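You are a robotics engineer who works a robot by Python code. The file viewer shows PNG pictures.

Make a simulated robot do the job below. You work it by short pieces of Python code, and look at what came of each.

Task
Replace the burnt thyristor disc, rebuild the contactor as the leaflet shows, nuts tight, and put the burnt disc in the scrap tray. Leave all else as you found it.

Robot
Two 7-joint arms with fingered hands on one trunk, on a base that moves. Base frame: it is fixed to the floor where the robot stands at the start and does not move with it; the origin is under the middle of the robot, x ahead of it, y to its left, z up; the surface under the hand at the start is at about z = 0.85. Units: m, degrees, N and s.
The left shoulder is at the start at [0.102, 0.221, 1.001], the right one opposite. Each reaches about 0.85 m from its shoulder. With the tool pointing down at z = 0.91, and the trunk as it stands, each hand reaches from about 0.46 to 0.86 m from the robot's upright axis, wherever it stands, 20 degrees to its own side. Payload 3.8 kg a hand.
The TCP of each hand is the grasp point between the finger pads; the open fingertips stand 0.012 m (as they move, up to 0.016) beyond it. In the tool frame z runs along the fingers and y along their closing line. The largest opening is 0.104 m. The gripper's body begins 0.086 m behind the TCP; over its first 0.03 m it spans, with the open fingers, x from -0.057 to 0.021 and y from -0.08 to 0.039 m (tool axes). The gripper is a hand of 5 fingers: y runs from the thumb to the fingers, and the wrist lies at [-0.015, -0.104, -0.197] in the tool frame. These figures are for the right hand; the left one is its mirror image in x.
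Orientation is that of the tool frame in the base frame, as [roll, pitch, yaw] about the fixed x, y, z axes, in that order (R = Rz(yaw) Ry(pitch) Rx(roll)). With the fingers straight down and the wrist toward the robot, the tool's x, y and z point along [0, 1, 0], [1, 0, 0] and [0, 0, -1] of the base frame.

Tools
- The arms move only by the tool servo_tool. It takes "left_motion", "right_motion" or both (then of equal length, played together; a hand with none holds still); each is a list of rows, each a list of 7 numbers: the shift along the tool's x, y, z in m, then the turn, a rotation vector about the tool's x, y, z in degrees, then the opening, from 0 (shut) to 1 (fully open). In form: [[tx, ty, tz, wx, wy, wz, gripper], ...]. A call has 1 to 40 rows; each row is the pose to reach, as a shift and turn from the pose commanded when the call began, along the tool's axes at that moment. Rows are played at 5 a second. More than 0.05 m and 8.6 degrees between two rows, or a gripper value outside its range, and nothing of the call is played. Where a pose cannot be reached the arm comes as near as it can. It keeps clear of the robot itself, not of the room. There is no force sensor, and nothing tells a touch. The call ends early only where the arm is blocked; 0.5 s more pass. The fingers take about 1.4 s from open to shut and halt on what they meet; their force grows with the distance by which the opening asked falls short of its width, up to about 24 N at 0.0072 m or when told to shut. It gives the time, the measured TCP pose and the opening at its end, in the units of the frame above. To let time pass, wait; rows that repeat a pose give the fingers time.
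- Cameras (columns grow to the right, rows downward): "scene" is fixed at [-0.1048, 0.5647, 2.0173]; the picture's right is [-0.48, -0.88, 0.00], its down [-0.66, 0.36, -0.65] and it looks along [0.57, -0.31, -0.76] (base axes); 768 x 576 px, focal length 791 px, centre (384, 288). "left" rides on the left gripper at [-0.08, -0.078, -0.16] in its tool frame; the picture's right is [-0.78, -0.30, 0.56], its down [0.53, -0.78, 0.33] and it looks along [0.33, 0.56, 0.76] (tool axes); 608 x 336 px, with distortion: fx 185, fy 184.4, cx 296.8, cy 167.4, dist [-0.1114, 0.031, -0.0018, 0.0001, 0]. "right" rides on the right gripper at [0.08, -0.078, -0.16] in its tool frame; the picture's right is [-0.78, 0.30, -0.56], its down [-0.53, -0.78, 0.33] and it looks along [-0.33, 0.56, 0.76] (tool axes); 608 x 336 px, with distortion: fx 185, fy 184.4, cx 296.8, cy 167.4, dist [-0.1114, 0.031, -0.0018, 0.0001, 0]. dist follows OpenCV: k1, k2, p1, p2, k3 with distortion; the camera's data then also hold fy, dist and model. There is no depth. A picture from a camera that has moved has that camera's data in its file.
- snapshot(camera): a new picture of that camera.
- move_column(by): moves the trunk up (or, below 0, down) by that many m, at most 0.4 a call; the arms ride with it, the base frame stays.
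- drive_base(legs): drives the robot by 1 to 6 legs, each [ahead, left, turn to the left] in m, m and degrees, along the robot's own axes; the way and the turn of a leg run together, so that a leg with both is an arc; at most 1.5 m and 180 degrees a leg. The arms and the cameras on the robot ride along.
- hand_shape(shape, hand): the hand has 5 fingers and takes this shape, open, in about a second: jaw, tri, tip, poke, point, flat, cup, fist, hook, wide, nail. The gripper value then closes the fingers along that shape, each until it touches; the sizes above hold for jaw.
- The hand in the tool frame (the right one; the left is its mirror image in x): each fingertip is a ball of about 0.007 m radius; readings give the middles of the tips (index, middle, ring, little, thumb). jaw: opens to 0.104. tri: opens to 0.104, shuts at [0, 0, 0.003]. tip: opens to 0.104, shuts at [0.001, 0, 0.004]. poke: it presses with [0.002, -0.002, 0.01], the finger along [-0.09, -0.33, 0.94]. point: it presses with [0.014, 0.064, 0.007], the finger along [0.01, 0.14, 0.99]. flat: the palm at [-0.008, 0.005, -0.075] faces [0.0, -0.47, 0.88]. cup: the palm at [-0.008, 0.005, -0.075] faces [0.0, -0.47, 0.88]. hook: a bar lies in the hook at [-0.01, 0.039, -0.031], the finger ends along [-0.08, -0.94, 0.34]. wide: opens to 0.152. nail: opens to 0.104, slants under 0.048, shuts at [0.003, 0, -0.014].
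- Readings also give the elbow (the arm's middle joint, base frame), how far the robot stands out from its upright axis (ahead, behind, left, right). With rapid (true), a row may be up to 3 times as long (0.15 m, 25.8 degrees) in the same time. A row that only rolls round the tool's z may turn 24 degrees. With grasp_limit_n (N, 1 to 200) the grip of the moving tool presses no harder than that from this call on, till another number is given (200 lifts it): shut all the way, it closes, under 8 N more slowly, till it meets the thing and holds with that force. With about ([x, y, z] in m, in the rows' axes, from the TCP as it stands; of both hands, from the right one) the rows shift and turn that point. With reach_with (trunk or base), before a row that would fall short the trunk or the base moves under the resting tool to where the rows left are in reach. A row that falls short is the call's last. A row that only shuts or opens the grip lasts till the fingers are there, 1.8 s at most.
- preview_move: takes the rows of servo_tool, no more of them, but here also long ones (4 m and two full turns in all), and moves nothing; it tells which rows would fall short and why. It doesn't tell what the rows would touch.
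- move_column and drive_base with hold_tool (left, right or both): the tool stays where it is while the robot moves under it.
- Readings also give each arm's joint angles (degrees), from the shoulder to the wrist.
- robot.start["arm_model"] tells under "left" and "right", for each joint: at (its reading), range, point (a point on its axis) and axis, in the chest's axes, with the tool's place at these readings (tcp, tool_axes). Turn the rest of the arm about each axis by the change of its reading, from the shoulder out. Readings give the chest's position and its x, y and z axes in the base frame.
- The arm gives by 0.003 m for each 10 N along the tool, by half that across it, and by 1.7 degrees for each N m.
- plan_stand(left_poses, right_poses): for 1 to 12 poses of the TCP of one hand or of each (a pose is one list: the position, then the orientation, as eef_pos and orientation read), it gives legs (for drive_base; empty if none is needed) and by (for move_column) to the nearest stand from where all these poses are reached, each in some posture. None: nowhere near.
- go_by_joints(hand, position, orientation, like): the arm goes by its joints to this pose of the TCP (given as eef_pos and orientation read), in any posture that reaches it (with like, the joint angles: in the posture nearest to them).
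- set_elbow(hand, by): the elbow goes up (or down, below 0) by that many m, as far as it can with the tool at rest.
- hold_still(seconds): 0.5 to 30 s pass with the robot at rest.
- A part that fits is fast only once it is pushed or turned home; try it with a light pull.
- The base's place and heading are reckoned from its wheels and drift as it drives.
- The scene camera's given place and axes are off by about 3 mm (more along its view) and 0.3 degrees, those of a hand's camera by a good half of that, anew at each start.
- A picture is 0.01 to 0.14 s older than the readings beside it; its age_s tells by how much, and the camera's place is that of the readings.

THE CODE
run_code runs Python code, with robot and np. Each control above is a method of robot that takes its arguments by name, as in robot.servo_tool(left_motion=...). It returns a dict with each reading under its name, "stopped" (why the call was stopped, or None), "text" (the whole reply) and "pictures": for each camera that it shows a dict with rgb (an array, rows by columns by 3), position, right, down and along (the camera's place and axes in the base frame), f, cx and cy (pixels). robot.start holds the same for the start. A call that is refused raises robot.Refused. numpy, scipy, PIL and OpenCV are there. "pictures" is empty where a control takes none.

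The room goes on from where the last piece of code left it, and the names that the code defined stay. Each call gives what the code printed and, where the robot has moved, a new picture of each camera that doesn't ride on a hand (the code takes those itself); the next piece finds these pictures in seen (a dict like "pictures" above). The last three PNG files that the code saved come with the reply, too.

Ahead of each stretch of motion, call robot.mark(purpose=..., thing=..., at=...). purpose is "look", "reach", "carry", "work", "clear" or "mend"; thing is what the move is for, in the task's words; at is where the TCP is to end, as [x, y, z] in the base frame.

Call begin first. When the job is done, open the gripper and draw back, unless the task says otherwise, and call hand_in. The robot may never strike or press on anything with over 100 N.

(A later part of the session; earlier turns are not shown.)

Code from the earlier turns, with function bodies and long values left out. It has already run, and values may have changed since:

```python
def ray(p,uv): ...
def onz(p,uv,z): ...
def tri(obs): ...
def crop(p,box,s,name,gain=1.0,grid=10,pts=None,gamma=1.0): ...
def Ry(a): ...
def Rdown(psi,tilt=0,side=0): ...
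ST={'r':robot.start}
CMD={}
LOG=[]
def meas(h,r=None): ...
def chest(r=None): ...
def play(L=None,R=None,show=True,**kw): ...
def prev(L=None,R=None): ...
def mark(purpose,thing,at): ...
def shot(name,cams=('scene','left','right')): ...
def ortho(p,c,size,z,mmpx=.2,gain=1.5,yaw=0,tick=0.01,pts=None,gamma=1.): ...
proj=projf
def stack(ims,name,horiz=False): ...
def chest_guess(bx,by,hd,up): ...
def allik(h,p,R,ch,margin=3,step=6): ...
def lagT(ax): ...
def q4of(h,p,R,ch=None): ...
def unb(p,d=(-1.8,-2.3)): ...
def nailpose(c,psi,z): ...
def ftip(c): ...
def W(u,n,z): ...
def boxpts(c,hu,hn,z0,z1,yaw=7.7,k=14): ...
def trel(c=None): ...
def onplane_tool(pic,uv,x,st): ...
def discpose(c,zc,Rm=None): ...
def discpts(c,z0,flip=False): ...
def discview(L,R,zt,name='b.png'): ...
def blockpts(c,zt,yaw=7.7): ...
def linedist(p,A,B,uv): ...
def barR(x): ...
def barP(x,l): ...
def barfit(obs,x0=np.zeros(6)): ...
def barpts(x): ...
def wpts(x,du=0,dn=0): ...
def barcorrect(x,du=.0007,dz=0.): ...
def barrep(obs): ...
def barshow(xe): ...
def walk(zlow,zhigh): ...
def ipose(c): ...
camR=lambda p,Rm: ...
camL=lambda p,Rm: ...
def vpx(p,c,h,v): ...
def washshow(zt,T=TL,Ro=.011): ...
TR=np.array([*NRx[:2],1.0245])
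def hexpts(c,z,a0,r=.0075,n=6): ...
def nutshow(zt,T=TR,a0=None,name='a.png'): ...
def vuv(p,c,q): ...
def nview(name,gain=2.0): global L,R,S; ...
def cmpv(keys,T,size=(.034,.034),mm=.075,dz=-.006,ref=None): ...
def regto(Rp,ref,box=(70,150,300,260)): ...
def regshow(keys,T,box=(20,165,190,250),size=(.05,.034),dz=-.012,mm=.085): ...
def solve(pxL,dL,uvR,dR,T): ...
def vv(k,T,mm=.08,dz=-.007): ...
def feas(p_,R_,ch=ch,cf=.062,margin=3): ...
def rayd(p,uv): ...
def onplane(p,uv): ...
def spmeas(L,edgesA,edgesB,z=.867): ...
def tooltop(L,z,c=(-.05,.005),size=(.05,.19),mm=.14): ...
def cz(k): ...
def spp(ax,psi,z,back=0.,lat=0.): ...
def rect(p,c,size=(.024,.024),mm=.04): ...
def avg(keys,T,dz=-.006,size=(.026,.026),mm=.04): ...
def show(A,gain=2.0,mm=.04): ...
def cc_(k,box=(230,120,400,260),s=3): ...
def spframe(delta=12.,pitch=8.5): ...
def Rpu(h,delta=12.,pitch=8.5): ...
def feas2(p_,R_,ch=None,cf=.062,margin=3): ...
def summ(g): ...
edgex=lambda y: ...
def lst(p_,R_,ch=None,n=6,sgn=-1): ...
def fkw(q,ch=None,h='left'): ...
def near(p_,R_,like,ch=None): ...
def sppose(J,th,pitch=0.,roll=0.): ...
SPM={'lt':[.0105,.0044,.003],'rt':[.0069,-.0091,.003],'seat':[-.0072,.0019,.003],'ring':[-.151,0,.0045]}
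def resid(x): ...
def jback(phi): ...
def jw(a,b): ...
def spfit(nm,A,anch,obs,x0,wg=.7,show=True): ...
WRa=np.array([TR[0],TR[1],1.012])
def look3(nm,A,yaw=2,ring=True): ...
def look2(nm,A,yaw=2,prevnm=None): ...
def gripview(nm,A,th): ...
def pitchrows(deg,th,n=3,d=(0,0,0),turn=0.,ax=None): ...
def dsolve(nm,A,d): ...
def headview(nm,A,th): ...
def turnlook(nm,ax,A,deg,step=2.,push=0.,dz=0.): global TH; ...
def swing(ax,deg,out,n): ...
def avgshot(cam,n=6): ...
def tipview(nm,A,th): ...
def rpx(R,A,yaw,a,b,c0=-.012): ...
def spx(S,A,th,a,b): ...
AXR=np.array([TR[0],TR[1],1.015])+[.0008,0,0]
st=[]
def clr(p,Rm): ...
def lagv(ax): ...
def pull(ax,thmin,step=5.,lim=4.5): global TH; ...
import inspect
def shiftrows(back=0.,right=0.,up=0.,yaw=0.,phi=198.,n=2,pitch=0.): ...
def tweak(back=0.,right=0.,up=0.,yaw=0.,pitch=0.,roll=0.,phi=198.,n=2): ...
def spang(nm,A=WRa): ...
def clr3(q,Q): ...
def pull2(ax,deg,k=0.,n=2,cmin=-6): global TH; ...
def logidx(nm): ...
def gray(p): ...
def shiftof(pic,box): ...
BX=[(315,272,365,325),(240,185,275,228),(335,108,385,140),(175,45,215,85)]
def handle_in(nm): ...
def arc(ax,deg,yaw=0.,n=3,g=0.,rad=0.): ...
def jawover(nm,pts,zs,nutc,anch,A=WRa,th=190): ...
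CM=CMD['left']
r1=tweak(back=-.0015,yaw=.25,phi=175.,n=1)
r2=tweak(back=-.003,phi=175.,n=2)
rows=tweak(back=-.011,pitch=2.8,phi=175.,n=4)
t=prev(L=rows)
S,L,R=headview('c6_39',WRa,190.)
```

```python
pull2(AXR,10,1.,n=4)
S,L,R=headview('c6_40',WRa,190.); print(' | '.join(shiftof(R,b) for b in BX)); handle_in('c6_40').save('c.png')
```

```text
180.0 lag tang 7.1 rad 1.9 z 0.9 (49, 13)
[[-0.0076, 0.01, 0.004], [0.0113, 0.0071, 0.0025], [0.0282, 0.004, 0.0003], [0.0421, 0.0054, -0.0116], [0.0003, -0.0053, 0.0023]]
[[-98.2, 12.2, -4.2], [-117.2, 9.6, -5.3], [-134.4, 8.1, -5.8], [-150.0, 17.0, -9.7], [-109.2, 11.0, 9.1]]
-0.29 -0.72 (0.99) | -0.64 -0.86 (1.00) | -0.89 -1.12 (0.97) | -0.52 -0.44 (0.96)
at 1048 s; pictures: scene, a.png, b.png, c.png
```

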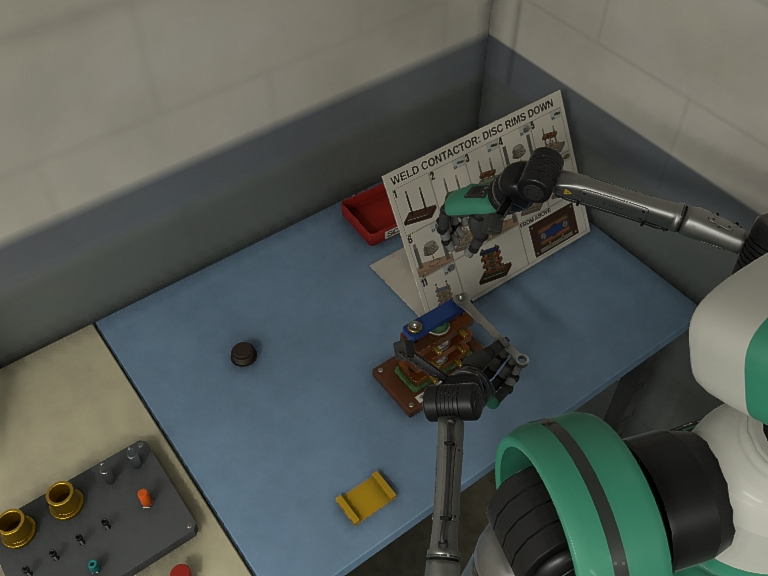

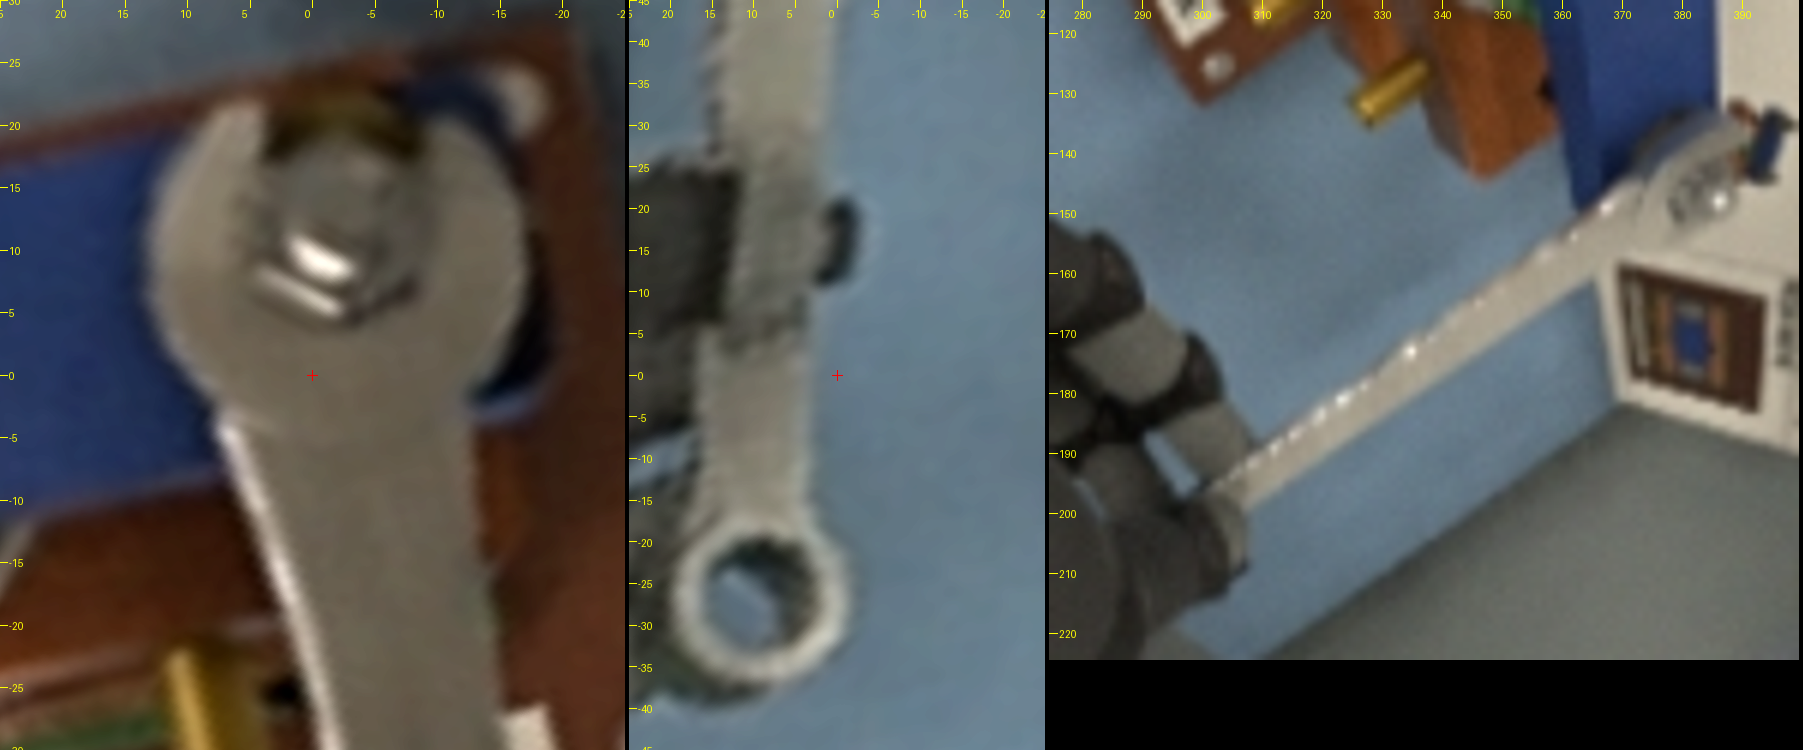

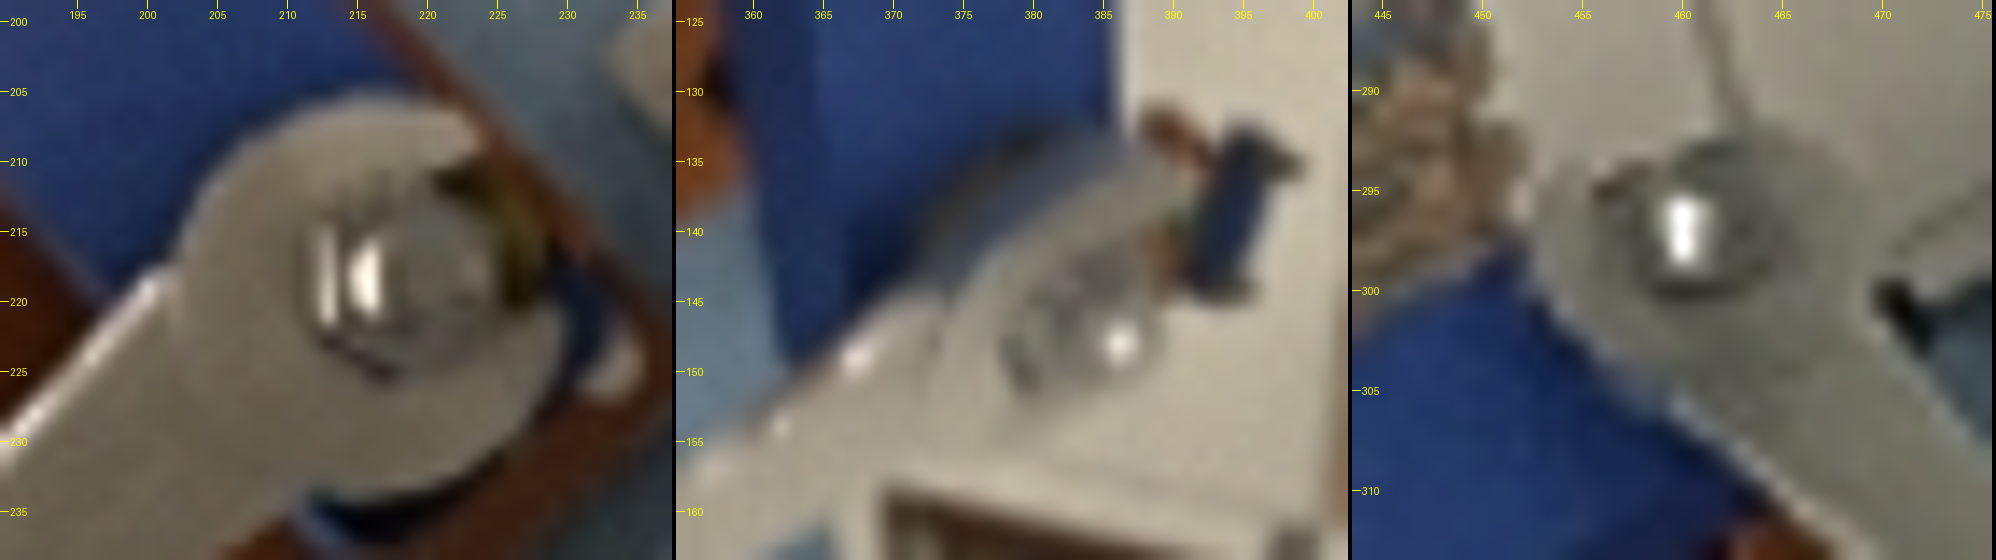

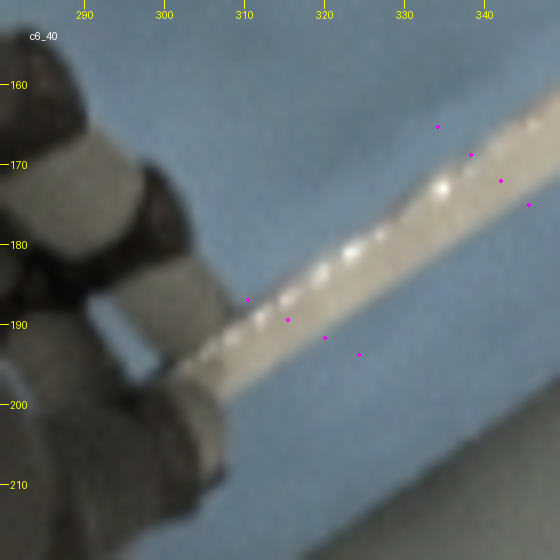

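```python
pull2(AXR,3,.6,n=2)
S,L,R=headview('c6_41',WRa,190.); print(' | '.join(shiftof(R,b) for b in BX)); handle_in('c6_41').save('c.png')
```

```text
177.0 lag tang 0.2 rad 0.1 z 1.5 (46, 13)
[[-0.0073, 0.0076, 0.0043], [0.0107, 0.0052, 0.0038], [0.0271, 0.0014, -0.0003], [0.0421, 0.0054, -0.0116], [0.0003, -0.0016, 0.0024]]
[[-94.6, 23.3, -1.3], [-112.5, 20.4, -2.8], [-129.8, 21.3, -2.4], [-145.6, 30.0, -9.2], [-104.2, 23.2, 6.1]]
 0.02  0.02 (1.00) |  0.03 -0.04 (1.00) | -0.05 -0.08 (1.00) |  0.05 -0.06 (1.00)
at 1049 s; pictures: scene, a.png, b.png, c.png
```

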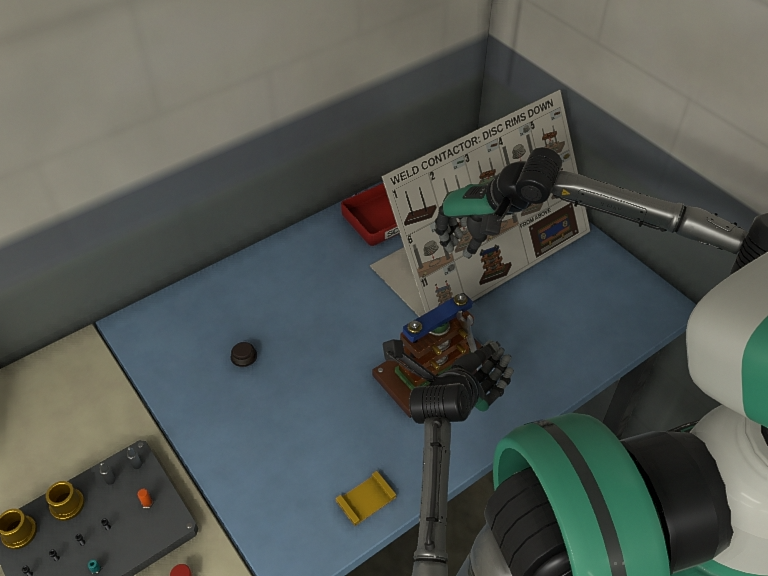

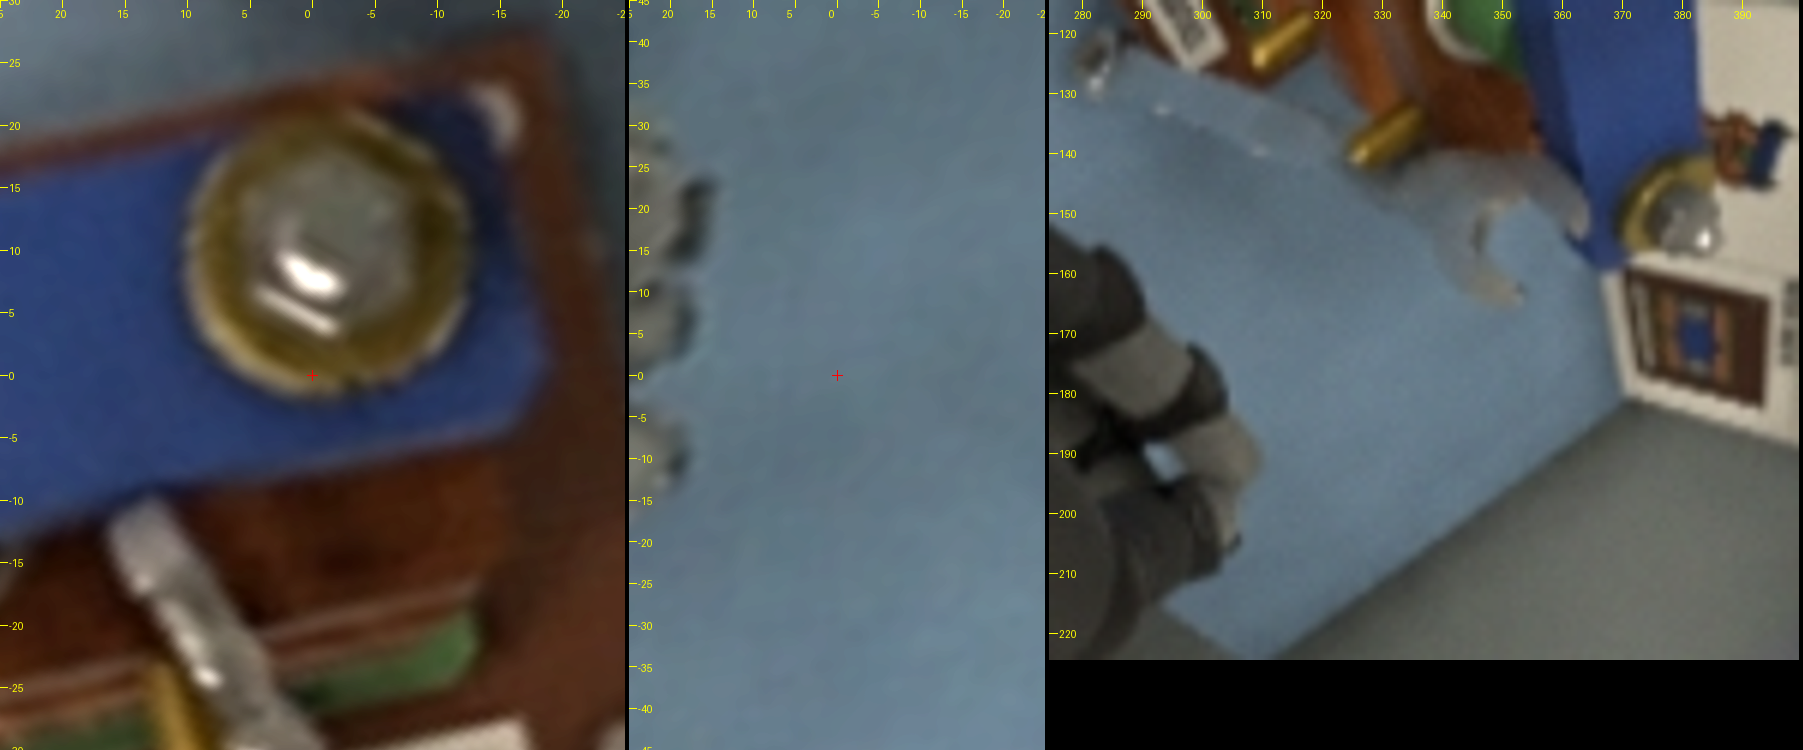

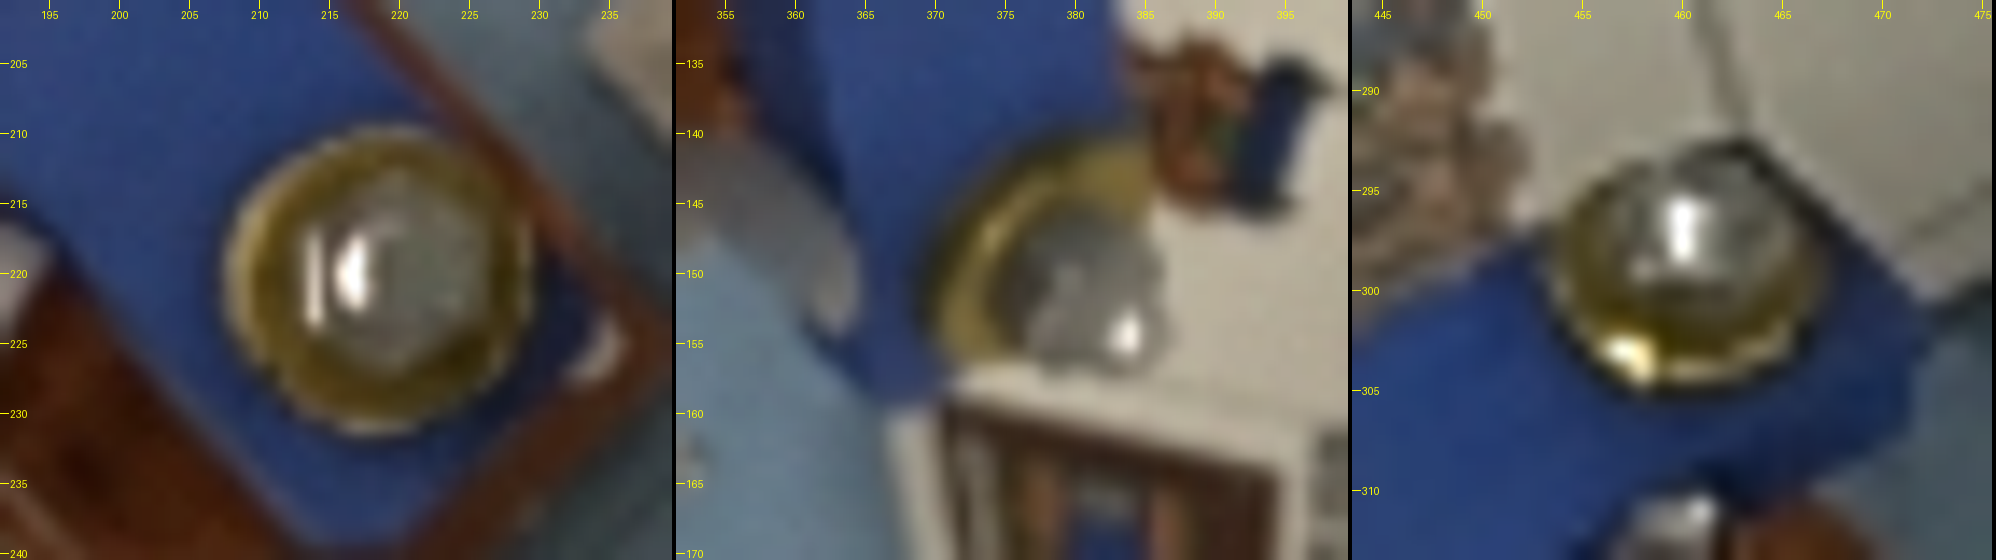

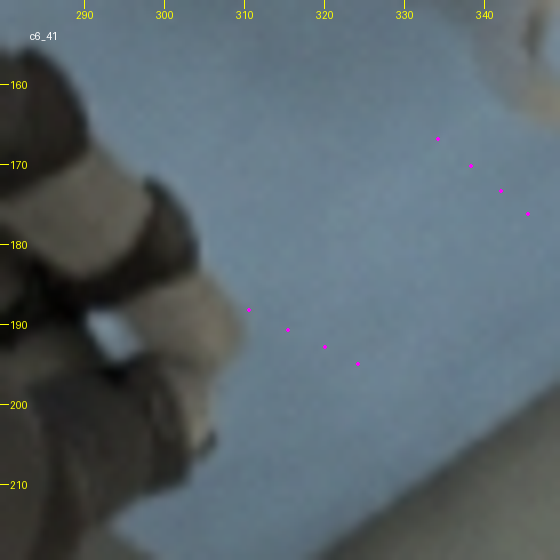

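```python
S,L,R=shot('c6_42'); Sa=avgshot('scene',4); La=avgshot('left',4); Ra=avgshot('right',4)
crop(Sa,(410,270,530,400),8,'a.png',gain=1.8,grid=10)
crop(La,(230,70,400,200),7,'b.png',gain=1.7,grid=10)
crop(Ra,(130,180,250,300),8,'c.png',gain=2.0,grid=10)
print(meas('left'))
```

```text
(array([0.4625, 0.0579, 1.0167]), array([[-0.9152,  0.1878,  0.3566],
       [-0.3422,  0.1056, -0.9337],
       [-0.213 , -0.9765, -0.0324]]))
at 1049 s; pictures: a.png, b.png, c.png
```

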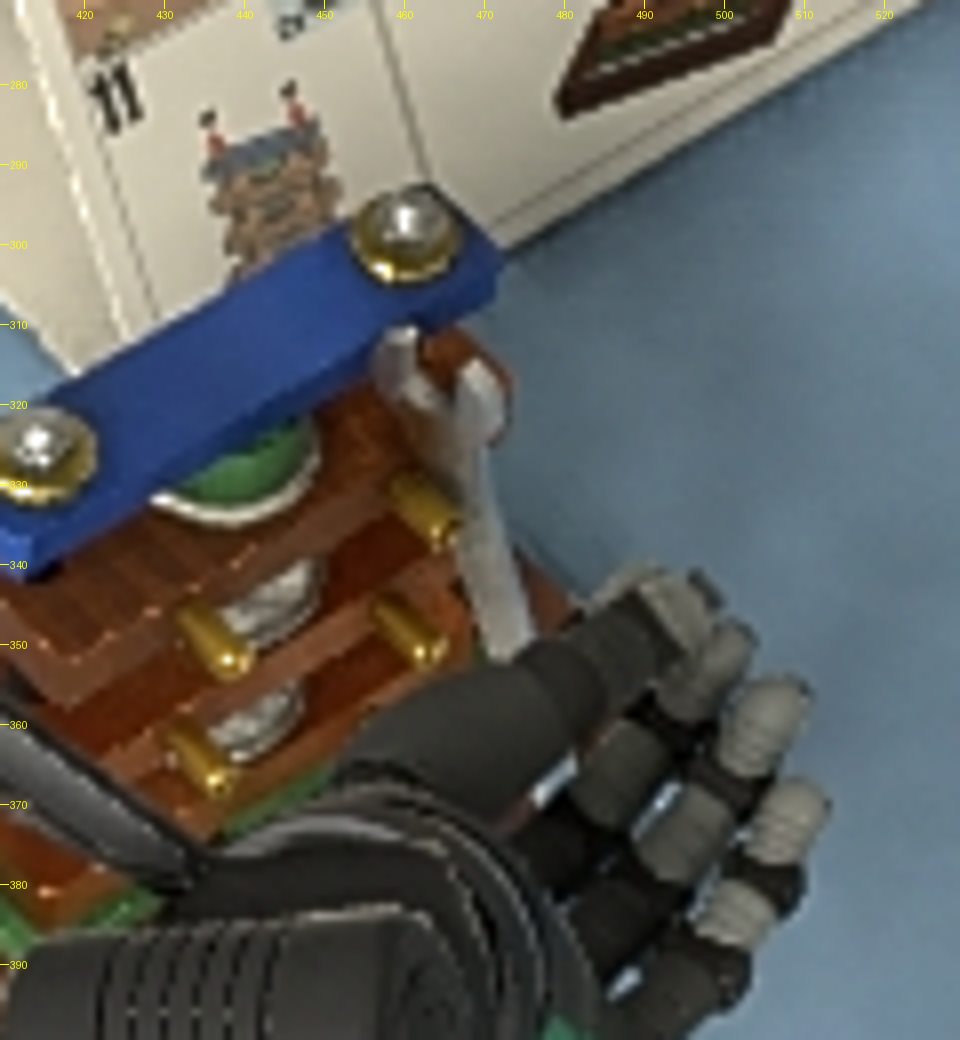

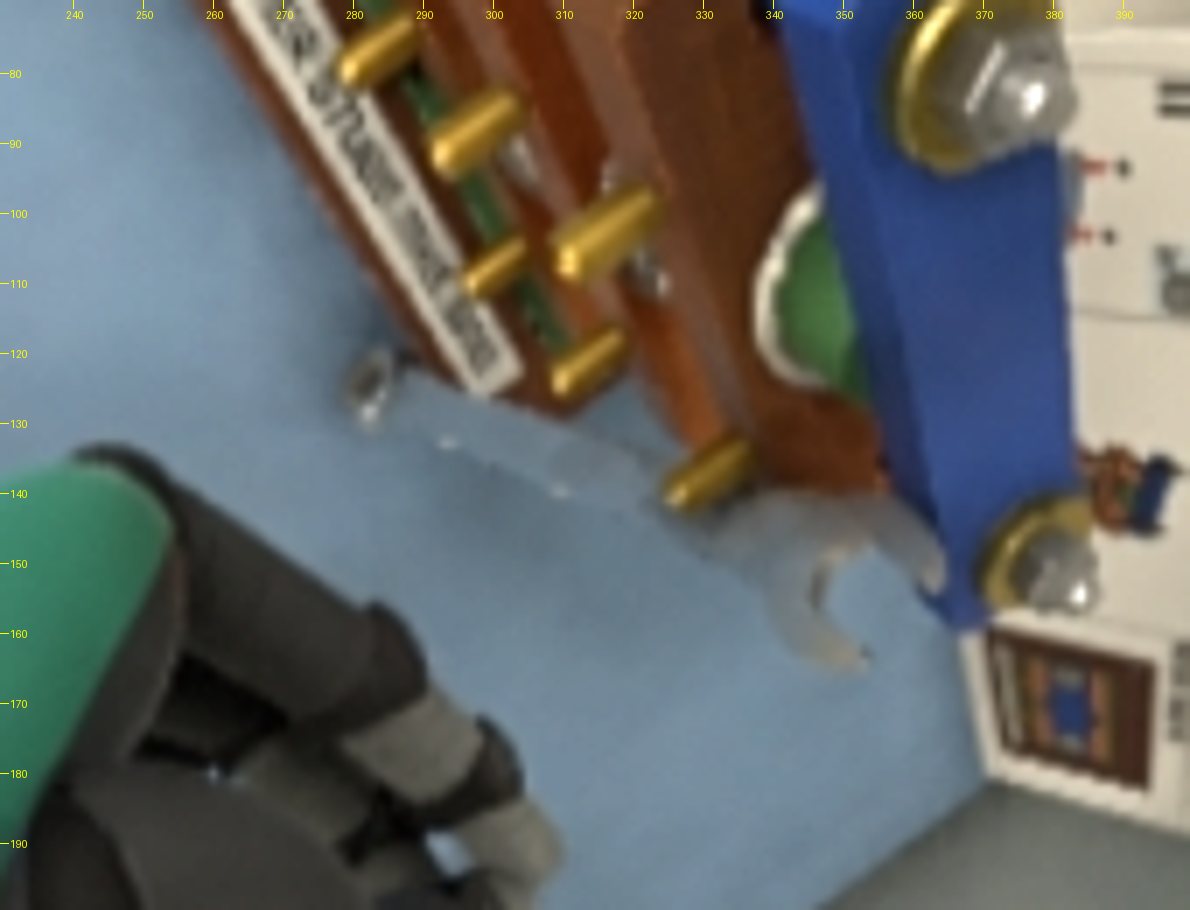

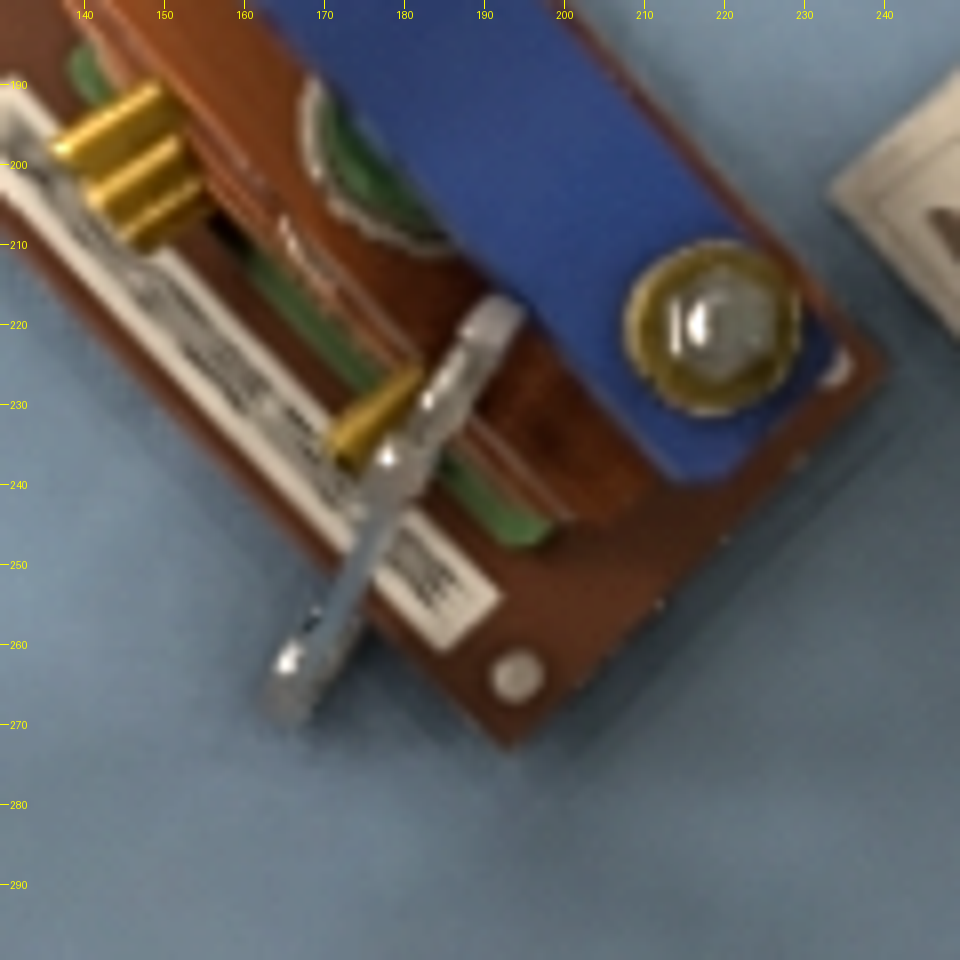

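```python
Su=unb(Sa,(-.5,-.9))
# anchor every camera on the right stud's top
anch={'s':(460.2,297.3),'l':(383.0,153.5),'r':(220.5,219.5)}
cams={'s':Sa,'l':La,'r':Ra}
for k,c in cams.items(): print(k,np.array(anch[k])-proj(c,TR)[0])
C={k:unb(c,tuple(np.array(anch[k])-proj(c,TR)[0])) for k,c in cams.items()}
print('tip up',tri([(C['l'],(362.5,153.5)),(C['r'],(186,226)),(C['s'],(459.5,311.5))]))
print('tip up',tri([(C['l'],(362.5,153.5)),(C['s'],(459.5,311.5))]))
print('tip out',tri([(C['l'],(352.5,163.5)),(C['r'],(177.5,237)),(C['s'],(468.5,315.5))]))
print('ring',tri([(C['l'],(283,124.5)),(C['r'],(167,262))]), onz(C['l'],(283,124.5),.862), onz(C['r'],(167,262),.862))
print('stub',tri([(C['l'],(326,141)),(C['r'],(171.5,235.5)),(C['s'],(465.3,336))]))
print(SPM)
stack([ortho(C['r'],np.array([.52,.05,0]),(.1,.08),z,mmpx=.15,gain=2.2,tick=.01) for z in (.865,.93,1.0)],'a.png',True)
```

```text
s [-0.6839  1.4785]
l [-4.7752 -4.4767]
r [-1.2258  1.9199]
tip up (array([0.5433, 0.0662, 1.0211]), [array([-0.2 ,  1.72]), array([ 2.47, -3.65]), array([1.11, 1.46])])
tip up (array([0.5463, 0.0654, 1.0196]), [array([ 1.15, -0.26]), array([0.4 , 0.61])])
tip out (array([0.5304, 0.0599, 1.0214]), [array([0.09, 1.81]), array([ 2.17, -1.27]), array([-0.31,  1.3 ])])
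ring (array([0.5045, 0.0384, 0.8793]), [array([-0.11,  0.11]), array([ 0.13, -0.14])]) [0.5077 0.0247 0.862 ] [0.5036 0.0374 0.862 ]
stub (array([0.5261, 0.065 , 0.9786]), [array([-0.06,  0.24]), array([0.12, 0.38]), array([-0.42,  0.05])])
{'lt': [0.0105, 0.0044, 0.003], 'rt': [0.0069, -0.0091, 0.003], 'seat': [np.float64(-0.007341036279796919), np.float64(0.0019670247427791576), 0.003], 'ring': [-0.151, 0, 0.0045], 'lc': [np.float64(-0.002007141215830225), np.float64(0.007577689894665495), 0.003], 'rc': [np.float64(-0.005527080229224507), np.float64(-0.005558901342865833), 0.003]}
at 1049 s; pictures: a.png
```

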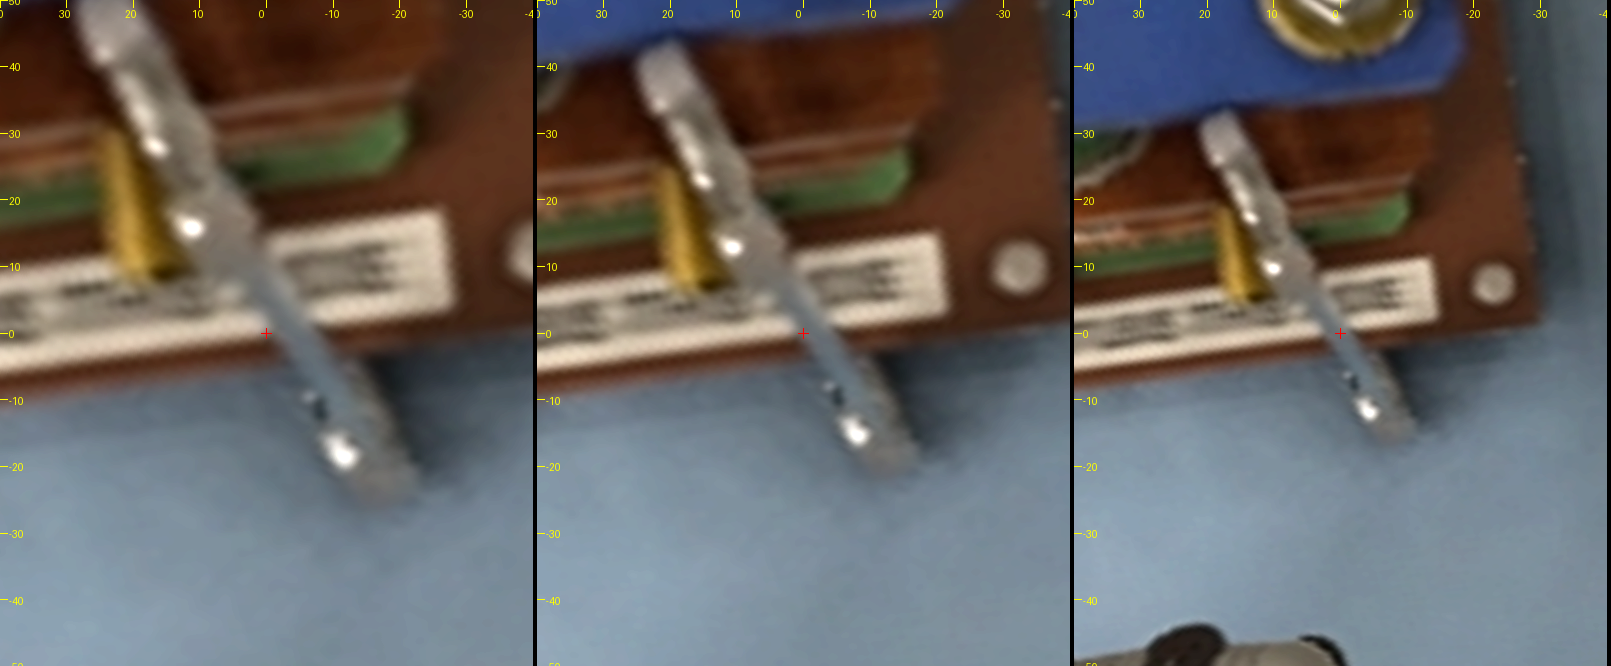

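```python
offR=np.array([219.6,220.3])-proj(Ra,np.array([*WRa[:2],1.018]))[0]; print(offR)
C={'s':unb(Sa,(-.5,-.9)),'l':unb(La),'r':unb(Ra,tuple(offR))}
print('stub',tri([(C['l'],(326,141)),(C['r'],(171.5,235.5)),(C['s'],(465.3,336))]),st[1])
print('tip up',tri([(C['l'],(362.5,153.5)),(C['s'],(459.5,311.5))]))
print('tip out',tri([(C['l'],(352.5,163.5)),(C['r'],(177.5,237)),(C['s'],(468.5,315.5))]))
print('ring',tri([(C['l'],(283,124.5)),(C['r'],(167.5,261))]), onz(C['l'],(283,124.5),.862), onz(C['r'],(167.5,261),.862))
# plane from the right camera (seen edge-on), points from the left camera
def plane_pt(c,uv,P0,n): v=ray(c,uv)[0]; return c['position']+v*((P0-c['position'])@n)/(v@n)
a_,b_=ray(C['r'],(191.5,219))[0],ray(C['r'],(165,268))[0]; n_=np.cross(a_,b_); n_/=np.linalg.norm(n_); print('normal',n_)
for nm_,uv in (('ring',(283.5,125)),('neck',(332,146)),('throat',(347,150)),('tipup',(363,153.5)),('tipout',(353,164)),('mid',(308,135.5))):
    print(nm_,plane_pt(C['l'],uv,C['r']['position'],n_).round(4))
for nm_,uv in (('tipup',(459.5,311.5)),('tipout',(468.5,315.5)),('h1',(468,333)),('h2',(473,350))):
    print(nm_,plane_pt(C['s'],uv,C['r']['position'],n_).round(4))
```

```text
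[-0.7475  2.0378]
stub (array([0.5255, 0.0654, 0.9734]), [array([0.02, 0.  ]), array([-0.15,  0.73]), array([-0.48, -0.08])]) [0.526  0.0645 0.9723]
tip up (array([0.545 , 0.0665, 1.0159]), [array([ 0.83, -0.18]), array([0.28, 0.45])])
tip out (array([0.5298, 0.0602, 1.017 ]), [array([-0.02,  1.44]), array([ 1.65, -0.89]), array([-0.33,  0.96])])
ring (array([0.504 , 0.039 , 0.8708]), [array([ 0.37, -0.37]), array([-0.44,  0.49])]) [0.5046 0.032  0.862 ] [0.5044 0.0388 0.862 ]
normal [-0.5142  0.8572 -0.0291]
ring [0.5037 0.0367 0.8699]
neck [0.53   0.0561 0.9771]
throat [0.5374 0.0612 0.9975]
tipup [0.5448 0.0662 1.0157]
tipout [0.5317 0.0584 1.0153]
mid [0.519  0.048  0.9322]
tipup [0.5456 0.0668 1.0166]
tipout [0.5316 0.0584 1.0165]
h1 [0.5301 0.0559 0.9701]
h2 [0.52   0.0484 0.9296]
at 1049 s; pictures: none, as the robot has not moved
```

```python
RNG=np.array([.5035,.0368,.862]); JJ=np.array([.5383,.0622,1.0068]); EE=(JJ-RNG)/np.linalg.norm(JJ-RNG); NRM=n_-EE*(n_@EE); NRM/=np.linalg.norm(NRM); print(EE,NRM)
r=ST['r']; print(r['robot x, y, heading'],r['trunk travel left (down, up)'],r['stands out'])
```

```text
[0.2304 0.1681 0.9585] [-0.5137  0.8575 -0.027 ]
[0.0266, 0.0753, -11.8] [-0.411, 0.046] [0.663, 0.359, 0.392, 0.343]
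at 1049 s; pictures: none, as the robot has not moved
```

```python
def gpose(r=.098,dl=0.,zin=.001,yoff=0.):
    xx=-EE; yy=NRM; zz=np.cross(xx,yy); Q=np.stack([xx,yy,zz],1)@Ry(dl)
    return JJ-EE*r-Q[:,2]*zin+NRM*yoff,Q
for dl in (-15,0,10):
    pg,Qg=gpose(dl=dl); print('dl',dl,pg,Qg[:,2].round(2),'head in tool',(Qg.T@(JJ-pg)).round(3))
    print(' now',len(feas2(pg,Qg)),q4of('left',pg,Qg)); lst(pg,Qg,n=3); lst(pg,Qg,n=3,sgn=1)
pg,Qg=gpose(dl=0)
for bx,by,hd,up in [(.0266,.075,-11.8,.12),(.0266,.075,-11.8,.22),(0,-.05,-11.8,.22),(0,-.1,-11.8,.30),(0,-.1,-11.8,.12),(-.05,-.1,0,.12),(-.05,-.1,-25,.12),(-.05,.05,-30,.12),(-.1,-.1,-10,.0)]:
    ch=chest_guess(bx,by,hd,up); print(bx,by,hd,up,len(feas2(pg,Qg,ch)),round(q4of('left',pg,Qg,ch))); lst(pg,Qg,ch,n=2); lst(pg,Qg,ch,n=2,sgn=1)
```

```text
dl -15 [0.5149 0.0452 0.9129] [ 0.86  0.51 -0.03] head in tool [-0.095  0.     0.026]
 now 0 10.0
dl 0 [0.5149 0.0452 0.9132] [ 0.83  0.49 -0.28] head in tool [-0.098  0.     0.001]
 now 0 10.0
dl 10 [0.515  0.0453 0.9133] [ 0.77  0.45 -0.45] head in tool [-0.097  0.    -0.016]
 now 0 10.0
0.0266 0.075 -11.8 0.12 0 72
0.0266 0.075 -11.8 0.22 0 42
0 -0.05 -11.8 0.22 5 73
     [19, -10, -28, 73, 103, 110, -5] [0.16 0.08 0.98]
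     [16, -15, -23, 73, 96, 106, -6] [0.14 0.06 0.98]
     [15, -19, -17, 73, 90, 101, -6] [0.13 0.04 0.98]
     [15, -19, -17, 73, 90, 101, -6] [0.13 0.04 0.98]
0 -0.1 -11.8 0.3 18 61
     [21, 1, -39, 61, -55, -110, -169] [0.18 0.08 1.06]
     [68, 6, -129, 61, 50, -112, -124] [0.32 0.07 1.2 ]
     [70, 5, -133, 61, 54, -110, -123] [0.32 0.06 1.2 ]
     [16, -8, -23, 61, 106, 101, 7] [0.15 0.04 1.06]
     [20, 0, -36, 61, 121, 108, 10] [0.17 0.07 1.06]
     [70, 5, -133, 61, -126, 110, 57] [0.32 0.06 1.2 ]
0 -0.1 -11.8 0.12 12 104
     [17, -5, -27, 104, -84, -112, 152] [0.16 0.06 0.86]
     [13, -14, -21, 104, -92, -103, 151] [0.13 0.02 0.86]
     [10, -20, -17, 104, -97, -97, 152] [ 0.11 -0.01  0.87]
     [17, -5, -27, 104, 96, 112, -28] [0.16 0.06 0.86]
     [13, -14, -21, 104, 88, 103, -29] [0.13 0.02 0.86]
     [10, -20, -17, 104, 83, 97, -28] [ 0.11 -0.01  0.87]
-0.05 -0.1 0 0.12 14 81
     [31, -13, -32, 81, -78, -107, 157] [0.14 0.04 0.89]
     [28, -18, -27, 81, -85, -102, 157] [0.12 0.02 0.89]
     [113, -7, -142, 81, 77, -108, -128] [0.29 0.06 1.19]
     [113, -7, -142, 81, 77, -108, -128] [0.29 0.06 1.19]
     [31, -13, -32, 81, 102, 107, -23] [0.14 0.04 0.89]
     [28, -18, -27, 81, 95, 102, -23] [0.12 0.02 0.89]
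     [113, -7, -142, 81, -103, 108, 52] [0.29 0.06 1.19]
     [113, -7, -142, 81, -103, 108, 52] [0.29 0.06 1.19]
-0.05 -0.1 -25 0.12 12 106
     [16, 0, -11, 106, -81, -110, 151] [0.15 0.04 0.85]
     [14, -10, -5, 106, -89, -101, 150] [0.12 0.   0.86]
     [14, -17, -1, 106, -94, -94, 150] [ 0.11 -0.02  0.86]
     [16, 0, -11, 106, 99, 110, -29] [0.15 0.04 0.85]
     [14, -10, -5, 106, 91, 101, -30] [0.12 0.   0.86]
     [14, -17, -1, 106, 86, 94, -30] [ 0.11 -0.02  0.86]
-0.05 0.05 -30 0.12 0 86
-0.1 -0.1 -10 0.0 8 103
     [46, -11, -22, 103, -87, -109, 131] [0.19 0.01 0.76]
     [44, -17, -18, 103, -93, -104, 131] [ 0.17 -0.02  0.76]
     [147, 10, -141, 103, 85, -112, -131] [0.29 0.09 1.16]
     [46, -11, -22, 103, 93, 109, -49] [0.19 0.01 0.76]
     [44, -17, -18, 103, 87, 104, -49] [ 0.17 -0.02  0.76]
     [147, 10, -141, 103, -95, 112, 49] [0.29 0.09 1.16]
at 1049 s; pictures: none, as the robot has not moved
```

```python
for i in range(372,412):
    r=LOG[i]
    print(i,'t%.1f'%r['time_s'],np.round(r['left_eef_pos'],4),r['left_orientation'],r['left_shape'],r['left_gripper_width'],np.round(r['left_joint angles']).astype(int).tolist(),r['robot x, y, heading'],round(r['chest position'][2],2))
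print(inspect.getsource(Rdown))
def lsth(h,p_,R_,ch=None,n=4):
    g=[a for a in allik(h,p_,R_,ch or chest(),step=4) if a[1]>.062]; print('  n',len(g),'q4',round(q4of(h,p_,R_,ch)))
    for sg in (1,-1):
        gg=sorted([a for a in g if a[0][5]*sg>0],key=lambda a:a[2][2])
        for a in (gg[::max(1,len(gg)//n)]+gg[-1:] if gg else []): print('    ',a[0].round().astype(int).tolist(),a[2].round(2))
ph=JJ-EE*.014
for tl in (0,25,50,73,90):   # angle of tool z from the spanner's axis, toward the front
    fw=np.cross(NRM,EE); zz=-EE*np.cos(np.radians(tl+0))+fw*np.sin(np.radians(tl)); yy=-NRM; Q=np.stack([np.cross(yy,zz),yy,zz],1)
    print('tilt',tl,zz.round(2)); print(' right'); lsth('right',ph,Q,n=2)
    if tl<60: print(' left'); lsth('left',ph,Q,n=2)
```

```text
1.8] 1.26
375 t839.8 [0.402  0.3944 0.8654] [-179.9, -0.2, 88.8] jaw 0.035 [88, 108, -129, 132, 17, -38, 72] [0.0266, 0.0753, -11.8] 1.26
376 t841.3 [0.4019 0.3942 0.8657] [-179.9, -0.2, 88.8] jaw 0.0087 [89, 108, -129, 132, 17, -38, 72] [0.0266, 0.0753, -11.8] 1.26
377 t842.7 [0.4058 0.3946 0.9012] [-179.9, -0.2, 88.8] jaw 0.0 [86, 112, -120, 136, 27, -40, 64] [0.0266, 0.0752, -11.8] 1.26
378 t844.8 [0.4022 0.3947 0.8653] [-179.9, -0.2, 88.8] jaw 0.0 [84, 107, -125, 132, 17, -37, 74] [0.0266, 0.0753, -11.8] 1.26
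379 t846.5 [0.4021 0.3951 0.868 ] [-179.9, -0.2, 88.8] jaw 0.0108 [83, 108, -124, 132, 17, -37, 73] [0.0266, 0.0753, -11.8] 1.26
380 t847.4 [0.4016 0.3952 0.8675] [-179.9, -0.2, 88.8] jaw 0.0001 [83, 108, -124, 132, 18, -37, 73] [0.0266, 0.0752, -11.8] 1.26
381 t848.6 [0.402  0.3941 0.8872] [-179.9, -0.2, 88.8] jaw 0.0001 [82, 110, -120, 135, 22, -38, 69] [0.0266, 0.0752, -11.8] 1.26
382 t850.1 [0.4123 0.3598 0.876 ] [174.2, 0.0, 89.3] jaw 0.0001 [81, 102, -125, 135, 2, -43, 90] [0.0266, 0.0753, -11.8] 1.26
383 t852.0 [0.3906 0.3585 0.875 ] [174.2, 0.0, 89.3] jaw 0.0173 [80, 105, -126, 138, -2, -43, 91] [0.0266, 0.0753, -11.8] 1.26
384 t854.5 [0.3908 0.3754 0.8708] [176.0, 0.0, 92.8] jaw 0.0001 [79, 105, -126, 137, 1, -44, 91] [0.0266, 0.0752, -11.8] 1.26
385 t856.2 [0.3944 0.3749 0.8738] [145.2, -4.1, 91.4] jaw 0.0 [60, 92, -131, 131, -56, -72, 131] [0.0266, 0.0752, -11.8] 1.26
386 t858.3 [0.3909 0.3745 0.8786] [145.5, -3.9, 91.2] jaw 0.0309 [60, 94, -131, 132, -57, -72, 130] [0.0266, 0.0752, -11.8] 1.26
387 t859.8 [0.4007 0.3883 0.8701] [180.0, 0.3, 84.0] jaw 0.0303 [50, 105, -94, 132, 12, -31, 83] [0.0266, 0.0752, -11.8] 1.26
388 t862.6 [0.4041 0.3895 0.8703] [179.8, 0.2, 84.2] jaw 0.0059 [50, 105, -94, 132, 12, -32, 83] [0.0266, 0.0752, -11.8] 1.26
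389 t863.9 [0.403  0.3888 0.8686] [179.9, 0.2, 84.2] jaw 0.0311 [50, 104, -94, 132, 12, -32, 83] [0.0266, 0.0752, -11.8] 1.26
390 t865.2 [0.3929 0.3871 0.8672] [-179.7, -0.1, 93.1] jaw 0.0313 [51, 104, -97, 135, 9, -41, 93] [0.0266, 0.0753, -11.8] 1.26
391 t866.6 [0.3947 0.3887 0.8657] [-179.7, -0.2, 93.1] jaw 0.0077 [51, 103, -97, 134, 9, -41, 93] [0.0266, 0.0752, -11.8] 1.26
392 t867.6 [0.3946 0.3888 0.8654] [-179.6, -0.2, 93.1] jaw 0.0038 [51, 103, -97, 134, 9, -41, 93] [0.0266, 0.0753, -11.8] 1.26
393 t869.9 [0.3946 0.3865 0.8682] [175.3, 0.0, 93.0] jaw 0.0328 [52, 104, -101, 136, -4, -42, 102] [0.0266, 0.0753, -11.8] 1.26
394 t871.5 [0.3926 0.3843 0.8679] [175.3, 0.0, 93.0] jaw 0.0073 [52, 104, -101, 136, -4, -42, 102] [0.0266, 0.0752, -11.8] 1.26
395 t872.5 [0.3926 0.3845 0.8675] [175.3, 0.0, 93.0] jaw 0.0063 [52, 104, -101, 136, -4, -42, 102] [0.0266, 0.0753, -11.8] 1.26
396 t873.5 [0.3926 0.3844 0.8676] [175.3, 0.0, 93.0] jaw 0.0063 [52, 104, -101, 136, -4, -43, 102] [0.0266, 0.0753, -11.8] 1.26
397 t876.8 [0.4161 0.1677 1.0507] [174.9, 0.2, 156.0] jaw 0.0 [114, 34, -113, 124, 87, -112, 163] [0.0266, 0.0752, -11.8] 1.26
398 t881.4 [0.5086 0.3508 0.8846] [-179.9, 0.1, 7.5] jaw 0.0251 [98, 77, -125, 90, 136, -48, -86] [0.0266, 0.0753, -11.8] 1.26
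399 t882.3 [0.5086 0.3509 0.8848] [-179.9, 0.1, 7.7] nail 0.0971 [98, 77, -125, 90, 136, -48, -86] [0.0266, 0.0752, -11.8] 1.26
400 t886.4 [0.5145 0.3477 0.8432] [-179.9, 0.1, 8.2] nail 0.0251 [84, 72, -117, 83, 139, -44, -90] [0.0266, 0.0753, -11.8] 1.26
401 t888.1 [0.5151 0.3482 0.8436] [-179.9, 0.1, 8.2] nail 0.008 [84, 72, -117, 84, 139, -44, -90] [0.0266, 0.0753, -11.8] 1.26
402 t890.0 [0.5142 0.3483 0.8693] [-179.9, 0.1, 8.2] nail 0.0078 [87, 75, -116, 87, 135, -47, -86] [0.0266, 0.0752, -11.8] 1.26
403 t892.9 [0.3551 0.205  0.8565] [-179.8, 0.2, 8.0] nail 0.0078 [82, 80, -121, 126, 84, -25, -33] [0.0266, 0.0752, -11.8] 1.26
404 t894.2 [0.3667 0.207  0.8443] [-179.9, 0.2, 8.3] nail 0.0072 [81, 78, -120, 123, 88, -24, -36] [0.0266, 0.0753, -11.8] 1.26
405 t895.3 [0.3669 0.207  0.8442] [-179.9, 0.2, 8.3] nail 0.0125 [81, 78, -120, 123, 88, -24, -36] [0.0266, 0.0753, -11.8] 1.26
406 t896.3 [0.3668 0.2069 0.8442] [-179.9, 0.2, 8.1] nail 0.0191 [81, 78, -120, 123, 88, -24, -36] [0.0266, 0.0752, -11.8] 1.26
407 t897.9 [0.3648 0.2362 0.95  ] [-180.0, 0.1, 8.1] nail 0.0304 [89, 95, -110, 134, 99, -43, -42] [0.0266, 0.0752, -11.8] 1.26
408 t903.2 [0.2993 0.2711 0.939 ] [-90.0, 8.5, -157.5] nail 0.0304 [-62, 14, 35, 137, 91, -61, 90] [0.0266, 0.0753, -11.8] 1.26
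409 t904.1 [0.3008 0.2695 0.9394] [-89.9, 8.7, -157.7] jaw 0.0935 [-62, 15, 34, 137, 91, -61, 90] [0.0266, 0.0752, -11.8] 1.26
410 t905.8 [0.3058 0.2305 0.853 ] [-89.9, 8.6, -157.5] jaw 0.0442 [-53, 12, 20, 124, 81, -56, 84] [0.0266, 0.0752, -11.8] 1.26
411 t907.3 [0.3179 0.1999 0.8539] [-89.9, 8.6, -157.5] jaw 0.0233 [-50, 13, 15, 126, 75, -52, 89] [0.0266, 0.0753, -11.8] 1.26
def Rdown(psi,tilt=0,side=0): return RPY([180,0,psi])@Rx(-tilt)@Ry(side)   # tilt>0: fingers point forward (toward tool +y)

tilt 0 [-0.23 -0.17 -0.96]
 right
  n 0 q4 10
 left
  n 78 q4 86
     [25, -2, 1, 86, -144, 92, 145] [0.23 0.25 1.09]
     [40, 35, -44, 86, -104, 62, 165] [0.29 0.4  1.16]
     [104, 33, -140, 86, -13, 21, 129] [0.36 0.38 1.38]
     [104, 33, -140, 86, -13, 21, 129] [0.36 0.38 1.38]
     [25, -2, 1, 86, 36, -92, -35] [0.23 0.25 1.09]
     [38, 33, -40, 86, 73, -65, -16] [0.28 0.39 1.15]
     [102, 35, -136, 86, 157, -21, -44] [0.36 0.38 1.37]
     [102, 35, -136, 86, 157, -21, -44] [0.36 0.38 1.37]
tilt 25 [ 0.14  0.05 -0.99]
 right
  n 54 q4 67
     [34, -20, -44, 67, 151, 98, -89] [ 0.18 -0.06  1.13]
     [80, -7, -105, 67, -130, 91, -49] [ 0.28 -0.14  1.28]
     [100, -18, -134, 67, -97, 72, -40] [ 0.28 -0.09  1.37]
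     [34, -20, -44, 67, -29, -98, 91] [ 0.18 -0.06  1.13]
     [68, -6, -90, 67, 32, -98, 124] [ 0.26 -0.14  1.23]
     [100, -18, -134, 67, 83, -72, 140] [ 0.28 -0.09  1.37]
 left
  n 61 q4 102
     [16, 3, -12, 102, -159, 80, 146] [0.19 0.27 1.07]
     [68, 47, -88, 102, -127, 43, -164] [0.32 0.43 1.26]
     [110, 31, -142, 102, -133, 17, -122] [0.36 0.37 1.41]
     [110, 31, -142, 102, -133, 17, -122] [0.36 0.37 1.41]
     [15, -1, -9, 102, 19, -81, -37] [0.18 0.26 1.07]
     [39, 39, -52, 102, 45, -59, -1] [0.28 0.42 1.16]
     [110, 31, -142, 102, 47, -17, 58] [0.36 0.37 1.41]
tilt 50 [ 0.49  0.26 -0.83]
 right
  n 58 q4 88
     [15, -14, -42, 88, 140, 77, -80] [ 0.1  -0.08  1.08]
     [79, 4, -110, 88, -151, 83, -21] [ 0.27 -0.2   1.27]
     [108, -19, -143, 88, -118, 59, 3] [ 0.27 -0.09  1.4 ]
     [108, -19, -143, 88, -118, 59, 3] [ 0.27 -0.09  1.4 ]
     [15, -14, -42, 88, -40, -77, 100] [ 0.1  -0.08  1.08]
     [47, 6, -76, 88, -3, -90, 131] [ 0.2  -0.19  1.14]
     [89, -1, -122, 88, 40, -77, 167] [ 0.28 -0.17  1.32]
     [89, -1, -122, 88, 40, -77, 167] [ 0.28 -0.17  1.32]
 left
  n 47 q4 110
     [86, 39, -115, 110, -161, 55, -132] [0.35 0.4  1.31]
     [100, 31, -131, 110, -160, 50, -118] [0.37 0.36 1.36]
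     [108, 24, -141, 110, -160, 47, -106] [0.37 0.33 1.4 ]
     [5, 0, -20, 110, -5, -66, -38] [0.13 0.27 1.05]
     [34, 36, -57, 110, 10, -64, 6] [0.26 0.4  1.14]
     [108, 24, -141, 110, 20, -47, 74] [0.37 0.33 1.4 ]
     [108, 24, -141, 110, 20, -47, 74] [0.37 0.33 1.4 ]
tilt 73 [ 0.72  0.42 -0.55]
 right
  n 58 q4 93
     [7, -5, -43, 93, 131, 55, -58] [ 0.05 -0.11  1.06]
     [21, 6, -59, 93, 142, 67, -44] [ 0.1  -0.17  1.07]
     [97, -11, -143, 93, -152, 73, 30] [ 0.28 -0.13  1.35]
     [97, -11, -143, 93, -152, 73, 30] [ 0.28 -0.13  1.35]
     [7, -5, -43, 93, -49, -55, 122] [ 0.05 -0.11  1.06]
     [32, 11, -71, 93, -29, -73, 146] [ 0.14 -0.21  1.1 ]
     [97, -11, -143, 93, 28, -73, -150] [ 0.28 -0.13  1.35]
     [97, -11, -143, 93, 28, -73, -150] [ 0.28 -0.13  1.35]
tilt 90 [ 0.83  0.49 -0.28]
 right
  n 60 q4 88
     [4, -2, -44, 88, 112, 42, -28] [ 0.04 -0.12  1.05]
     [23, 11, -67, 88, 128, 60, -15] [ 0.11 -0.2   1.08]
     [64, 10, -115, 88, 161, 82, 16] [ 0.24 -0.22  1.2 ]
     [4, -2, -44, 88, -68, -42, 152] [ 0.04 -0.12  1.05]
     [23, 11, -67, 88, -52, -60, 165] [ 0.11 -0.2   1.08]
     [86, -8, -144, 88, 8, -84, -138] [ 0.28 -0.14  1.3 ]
at 1049 s; pictures: none, as the robot has not moved
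```

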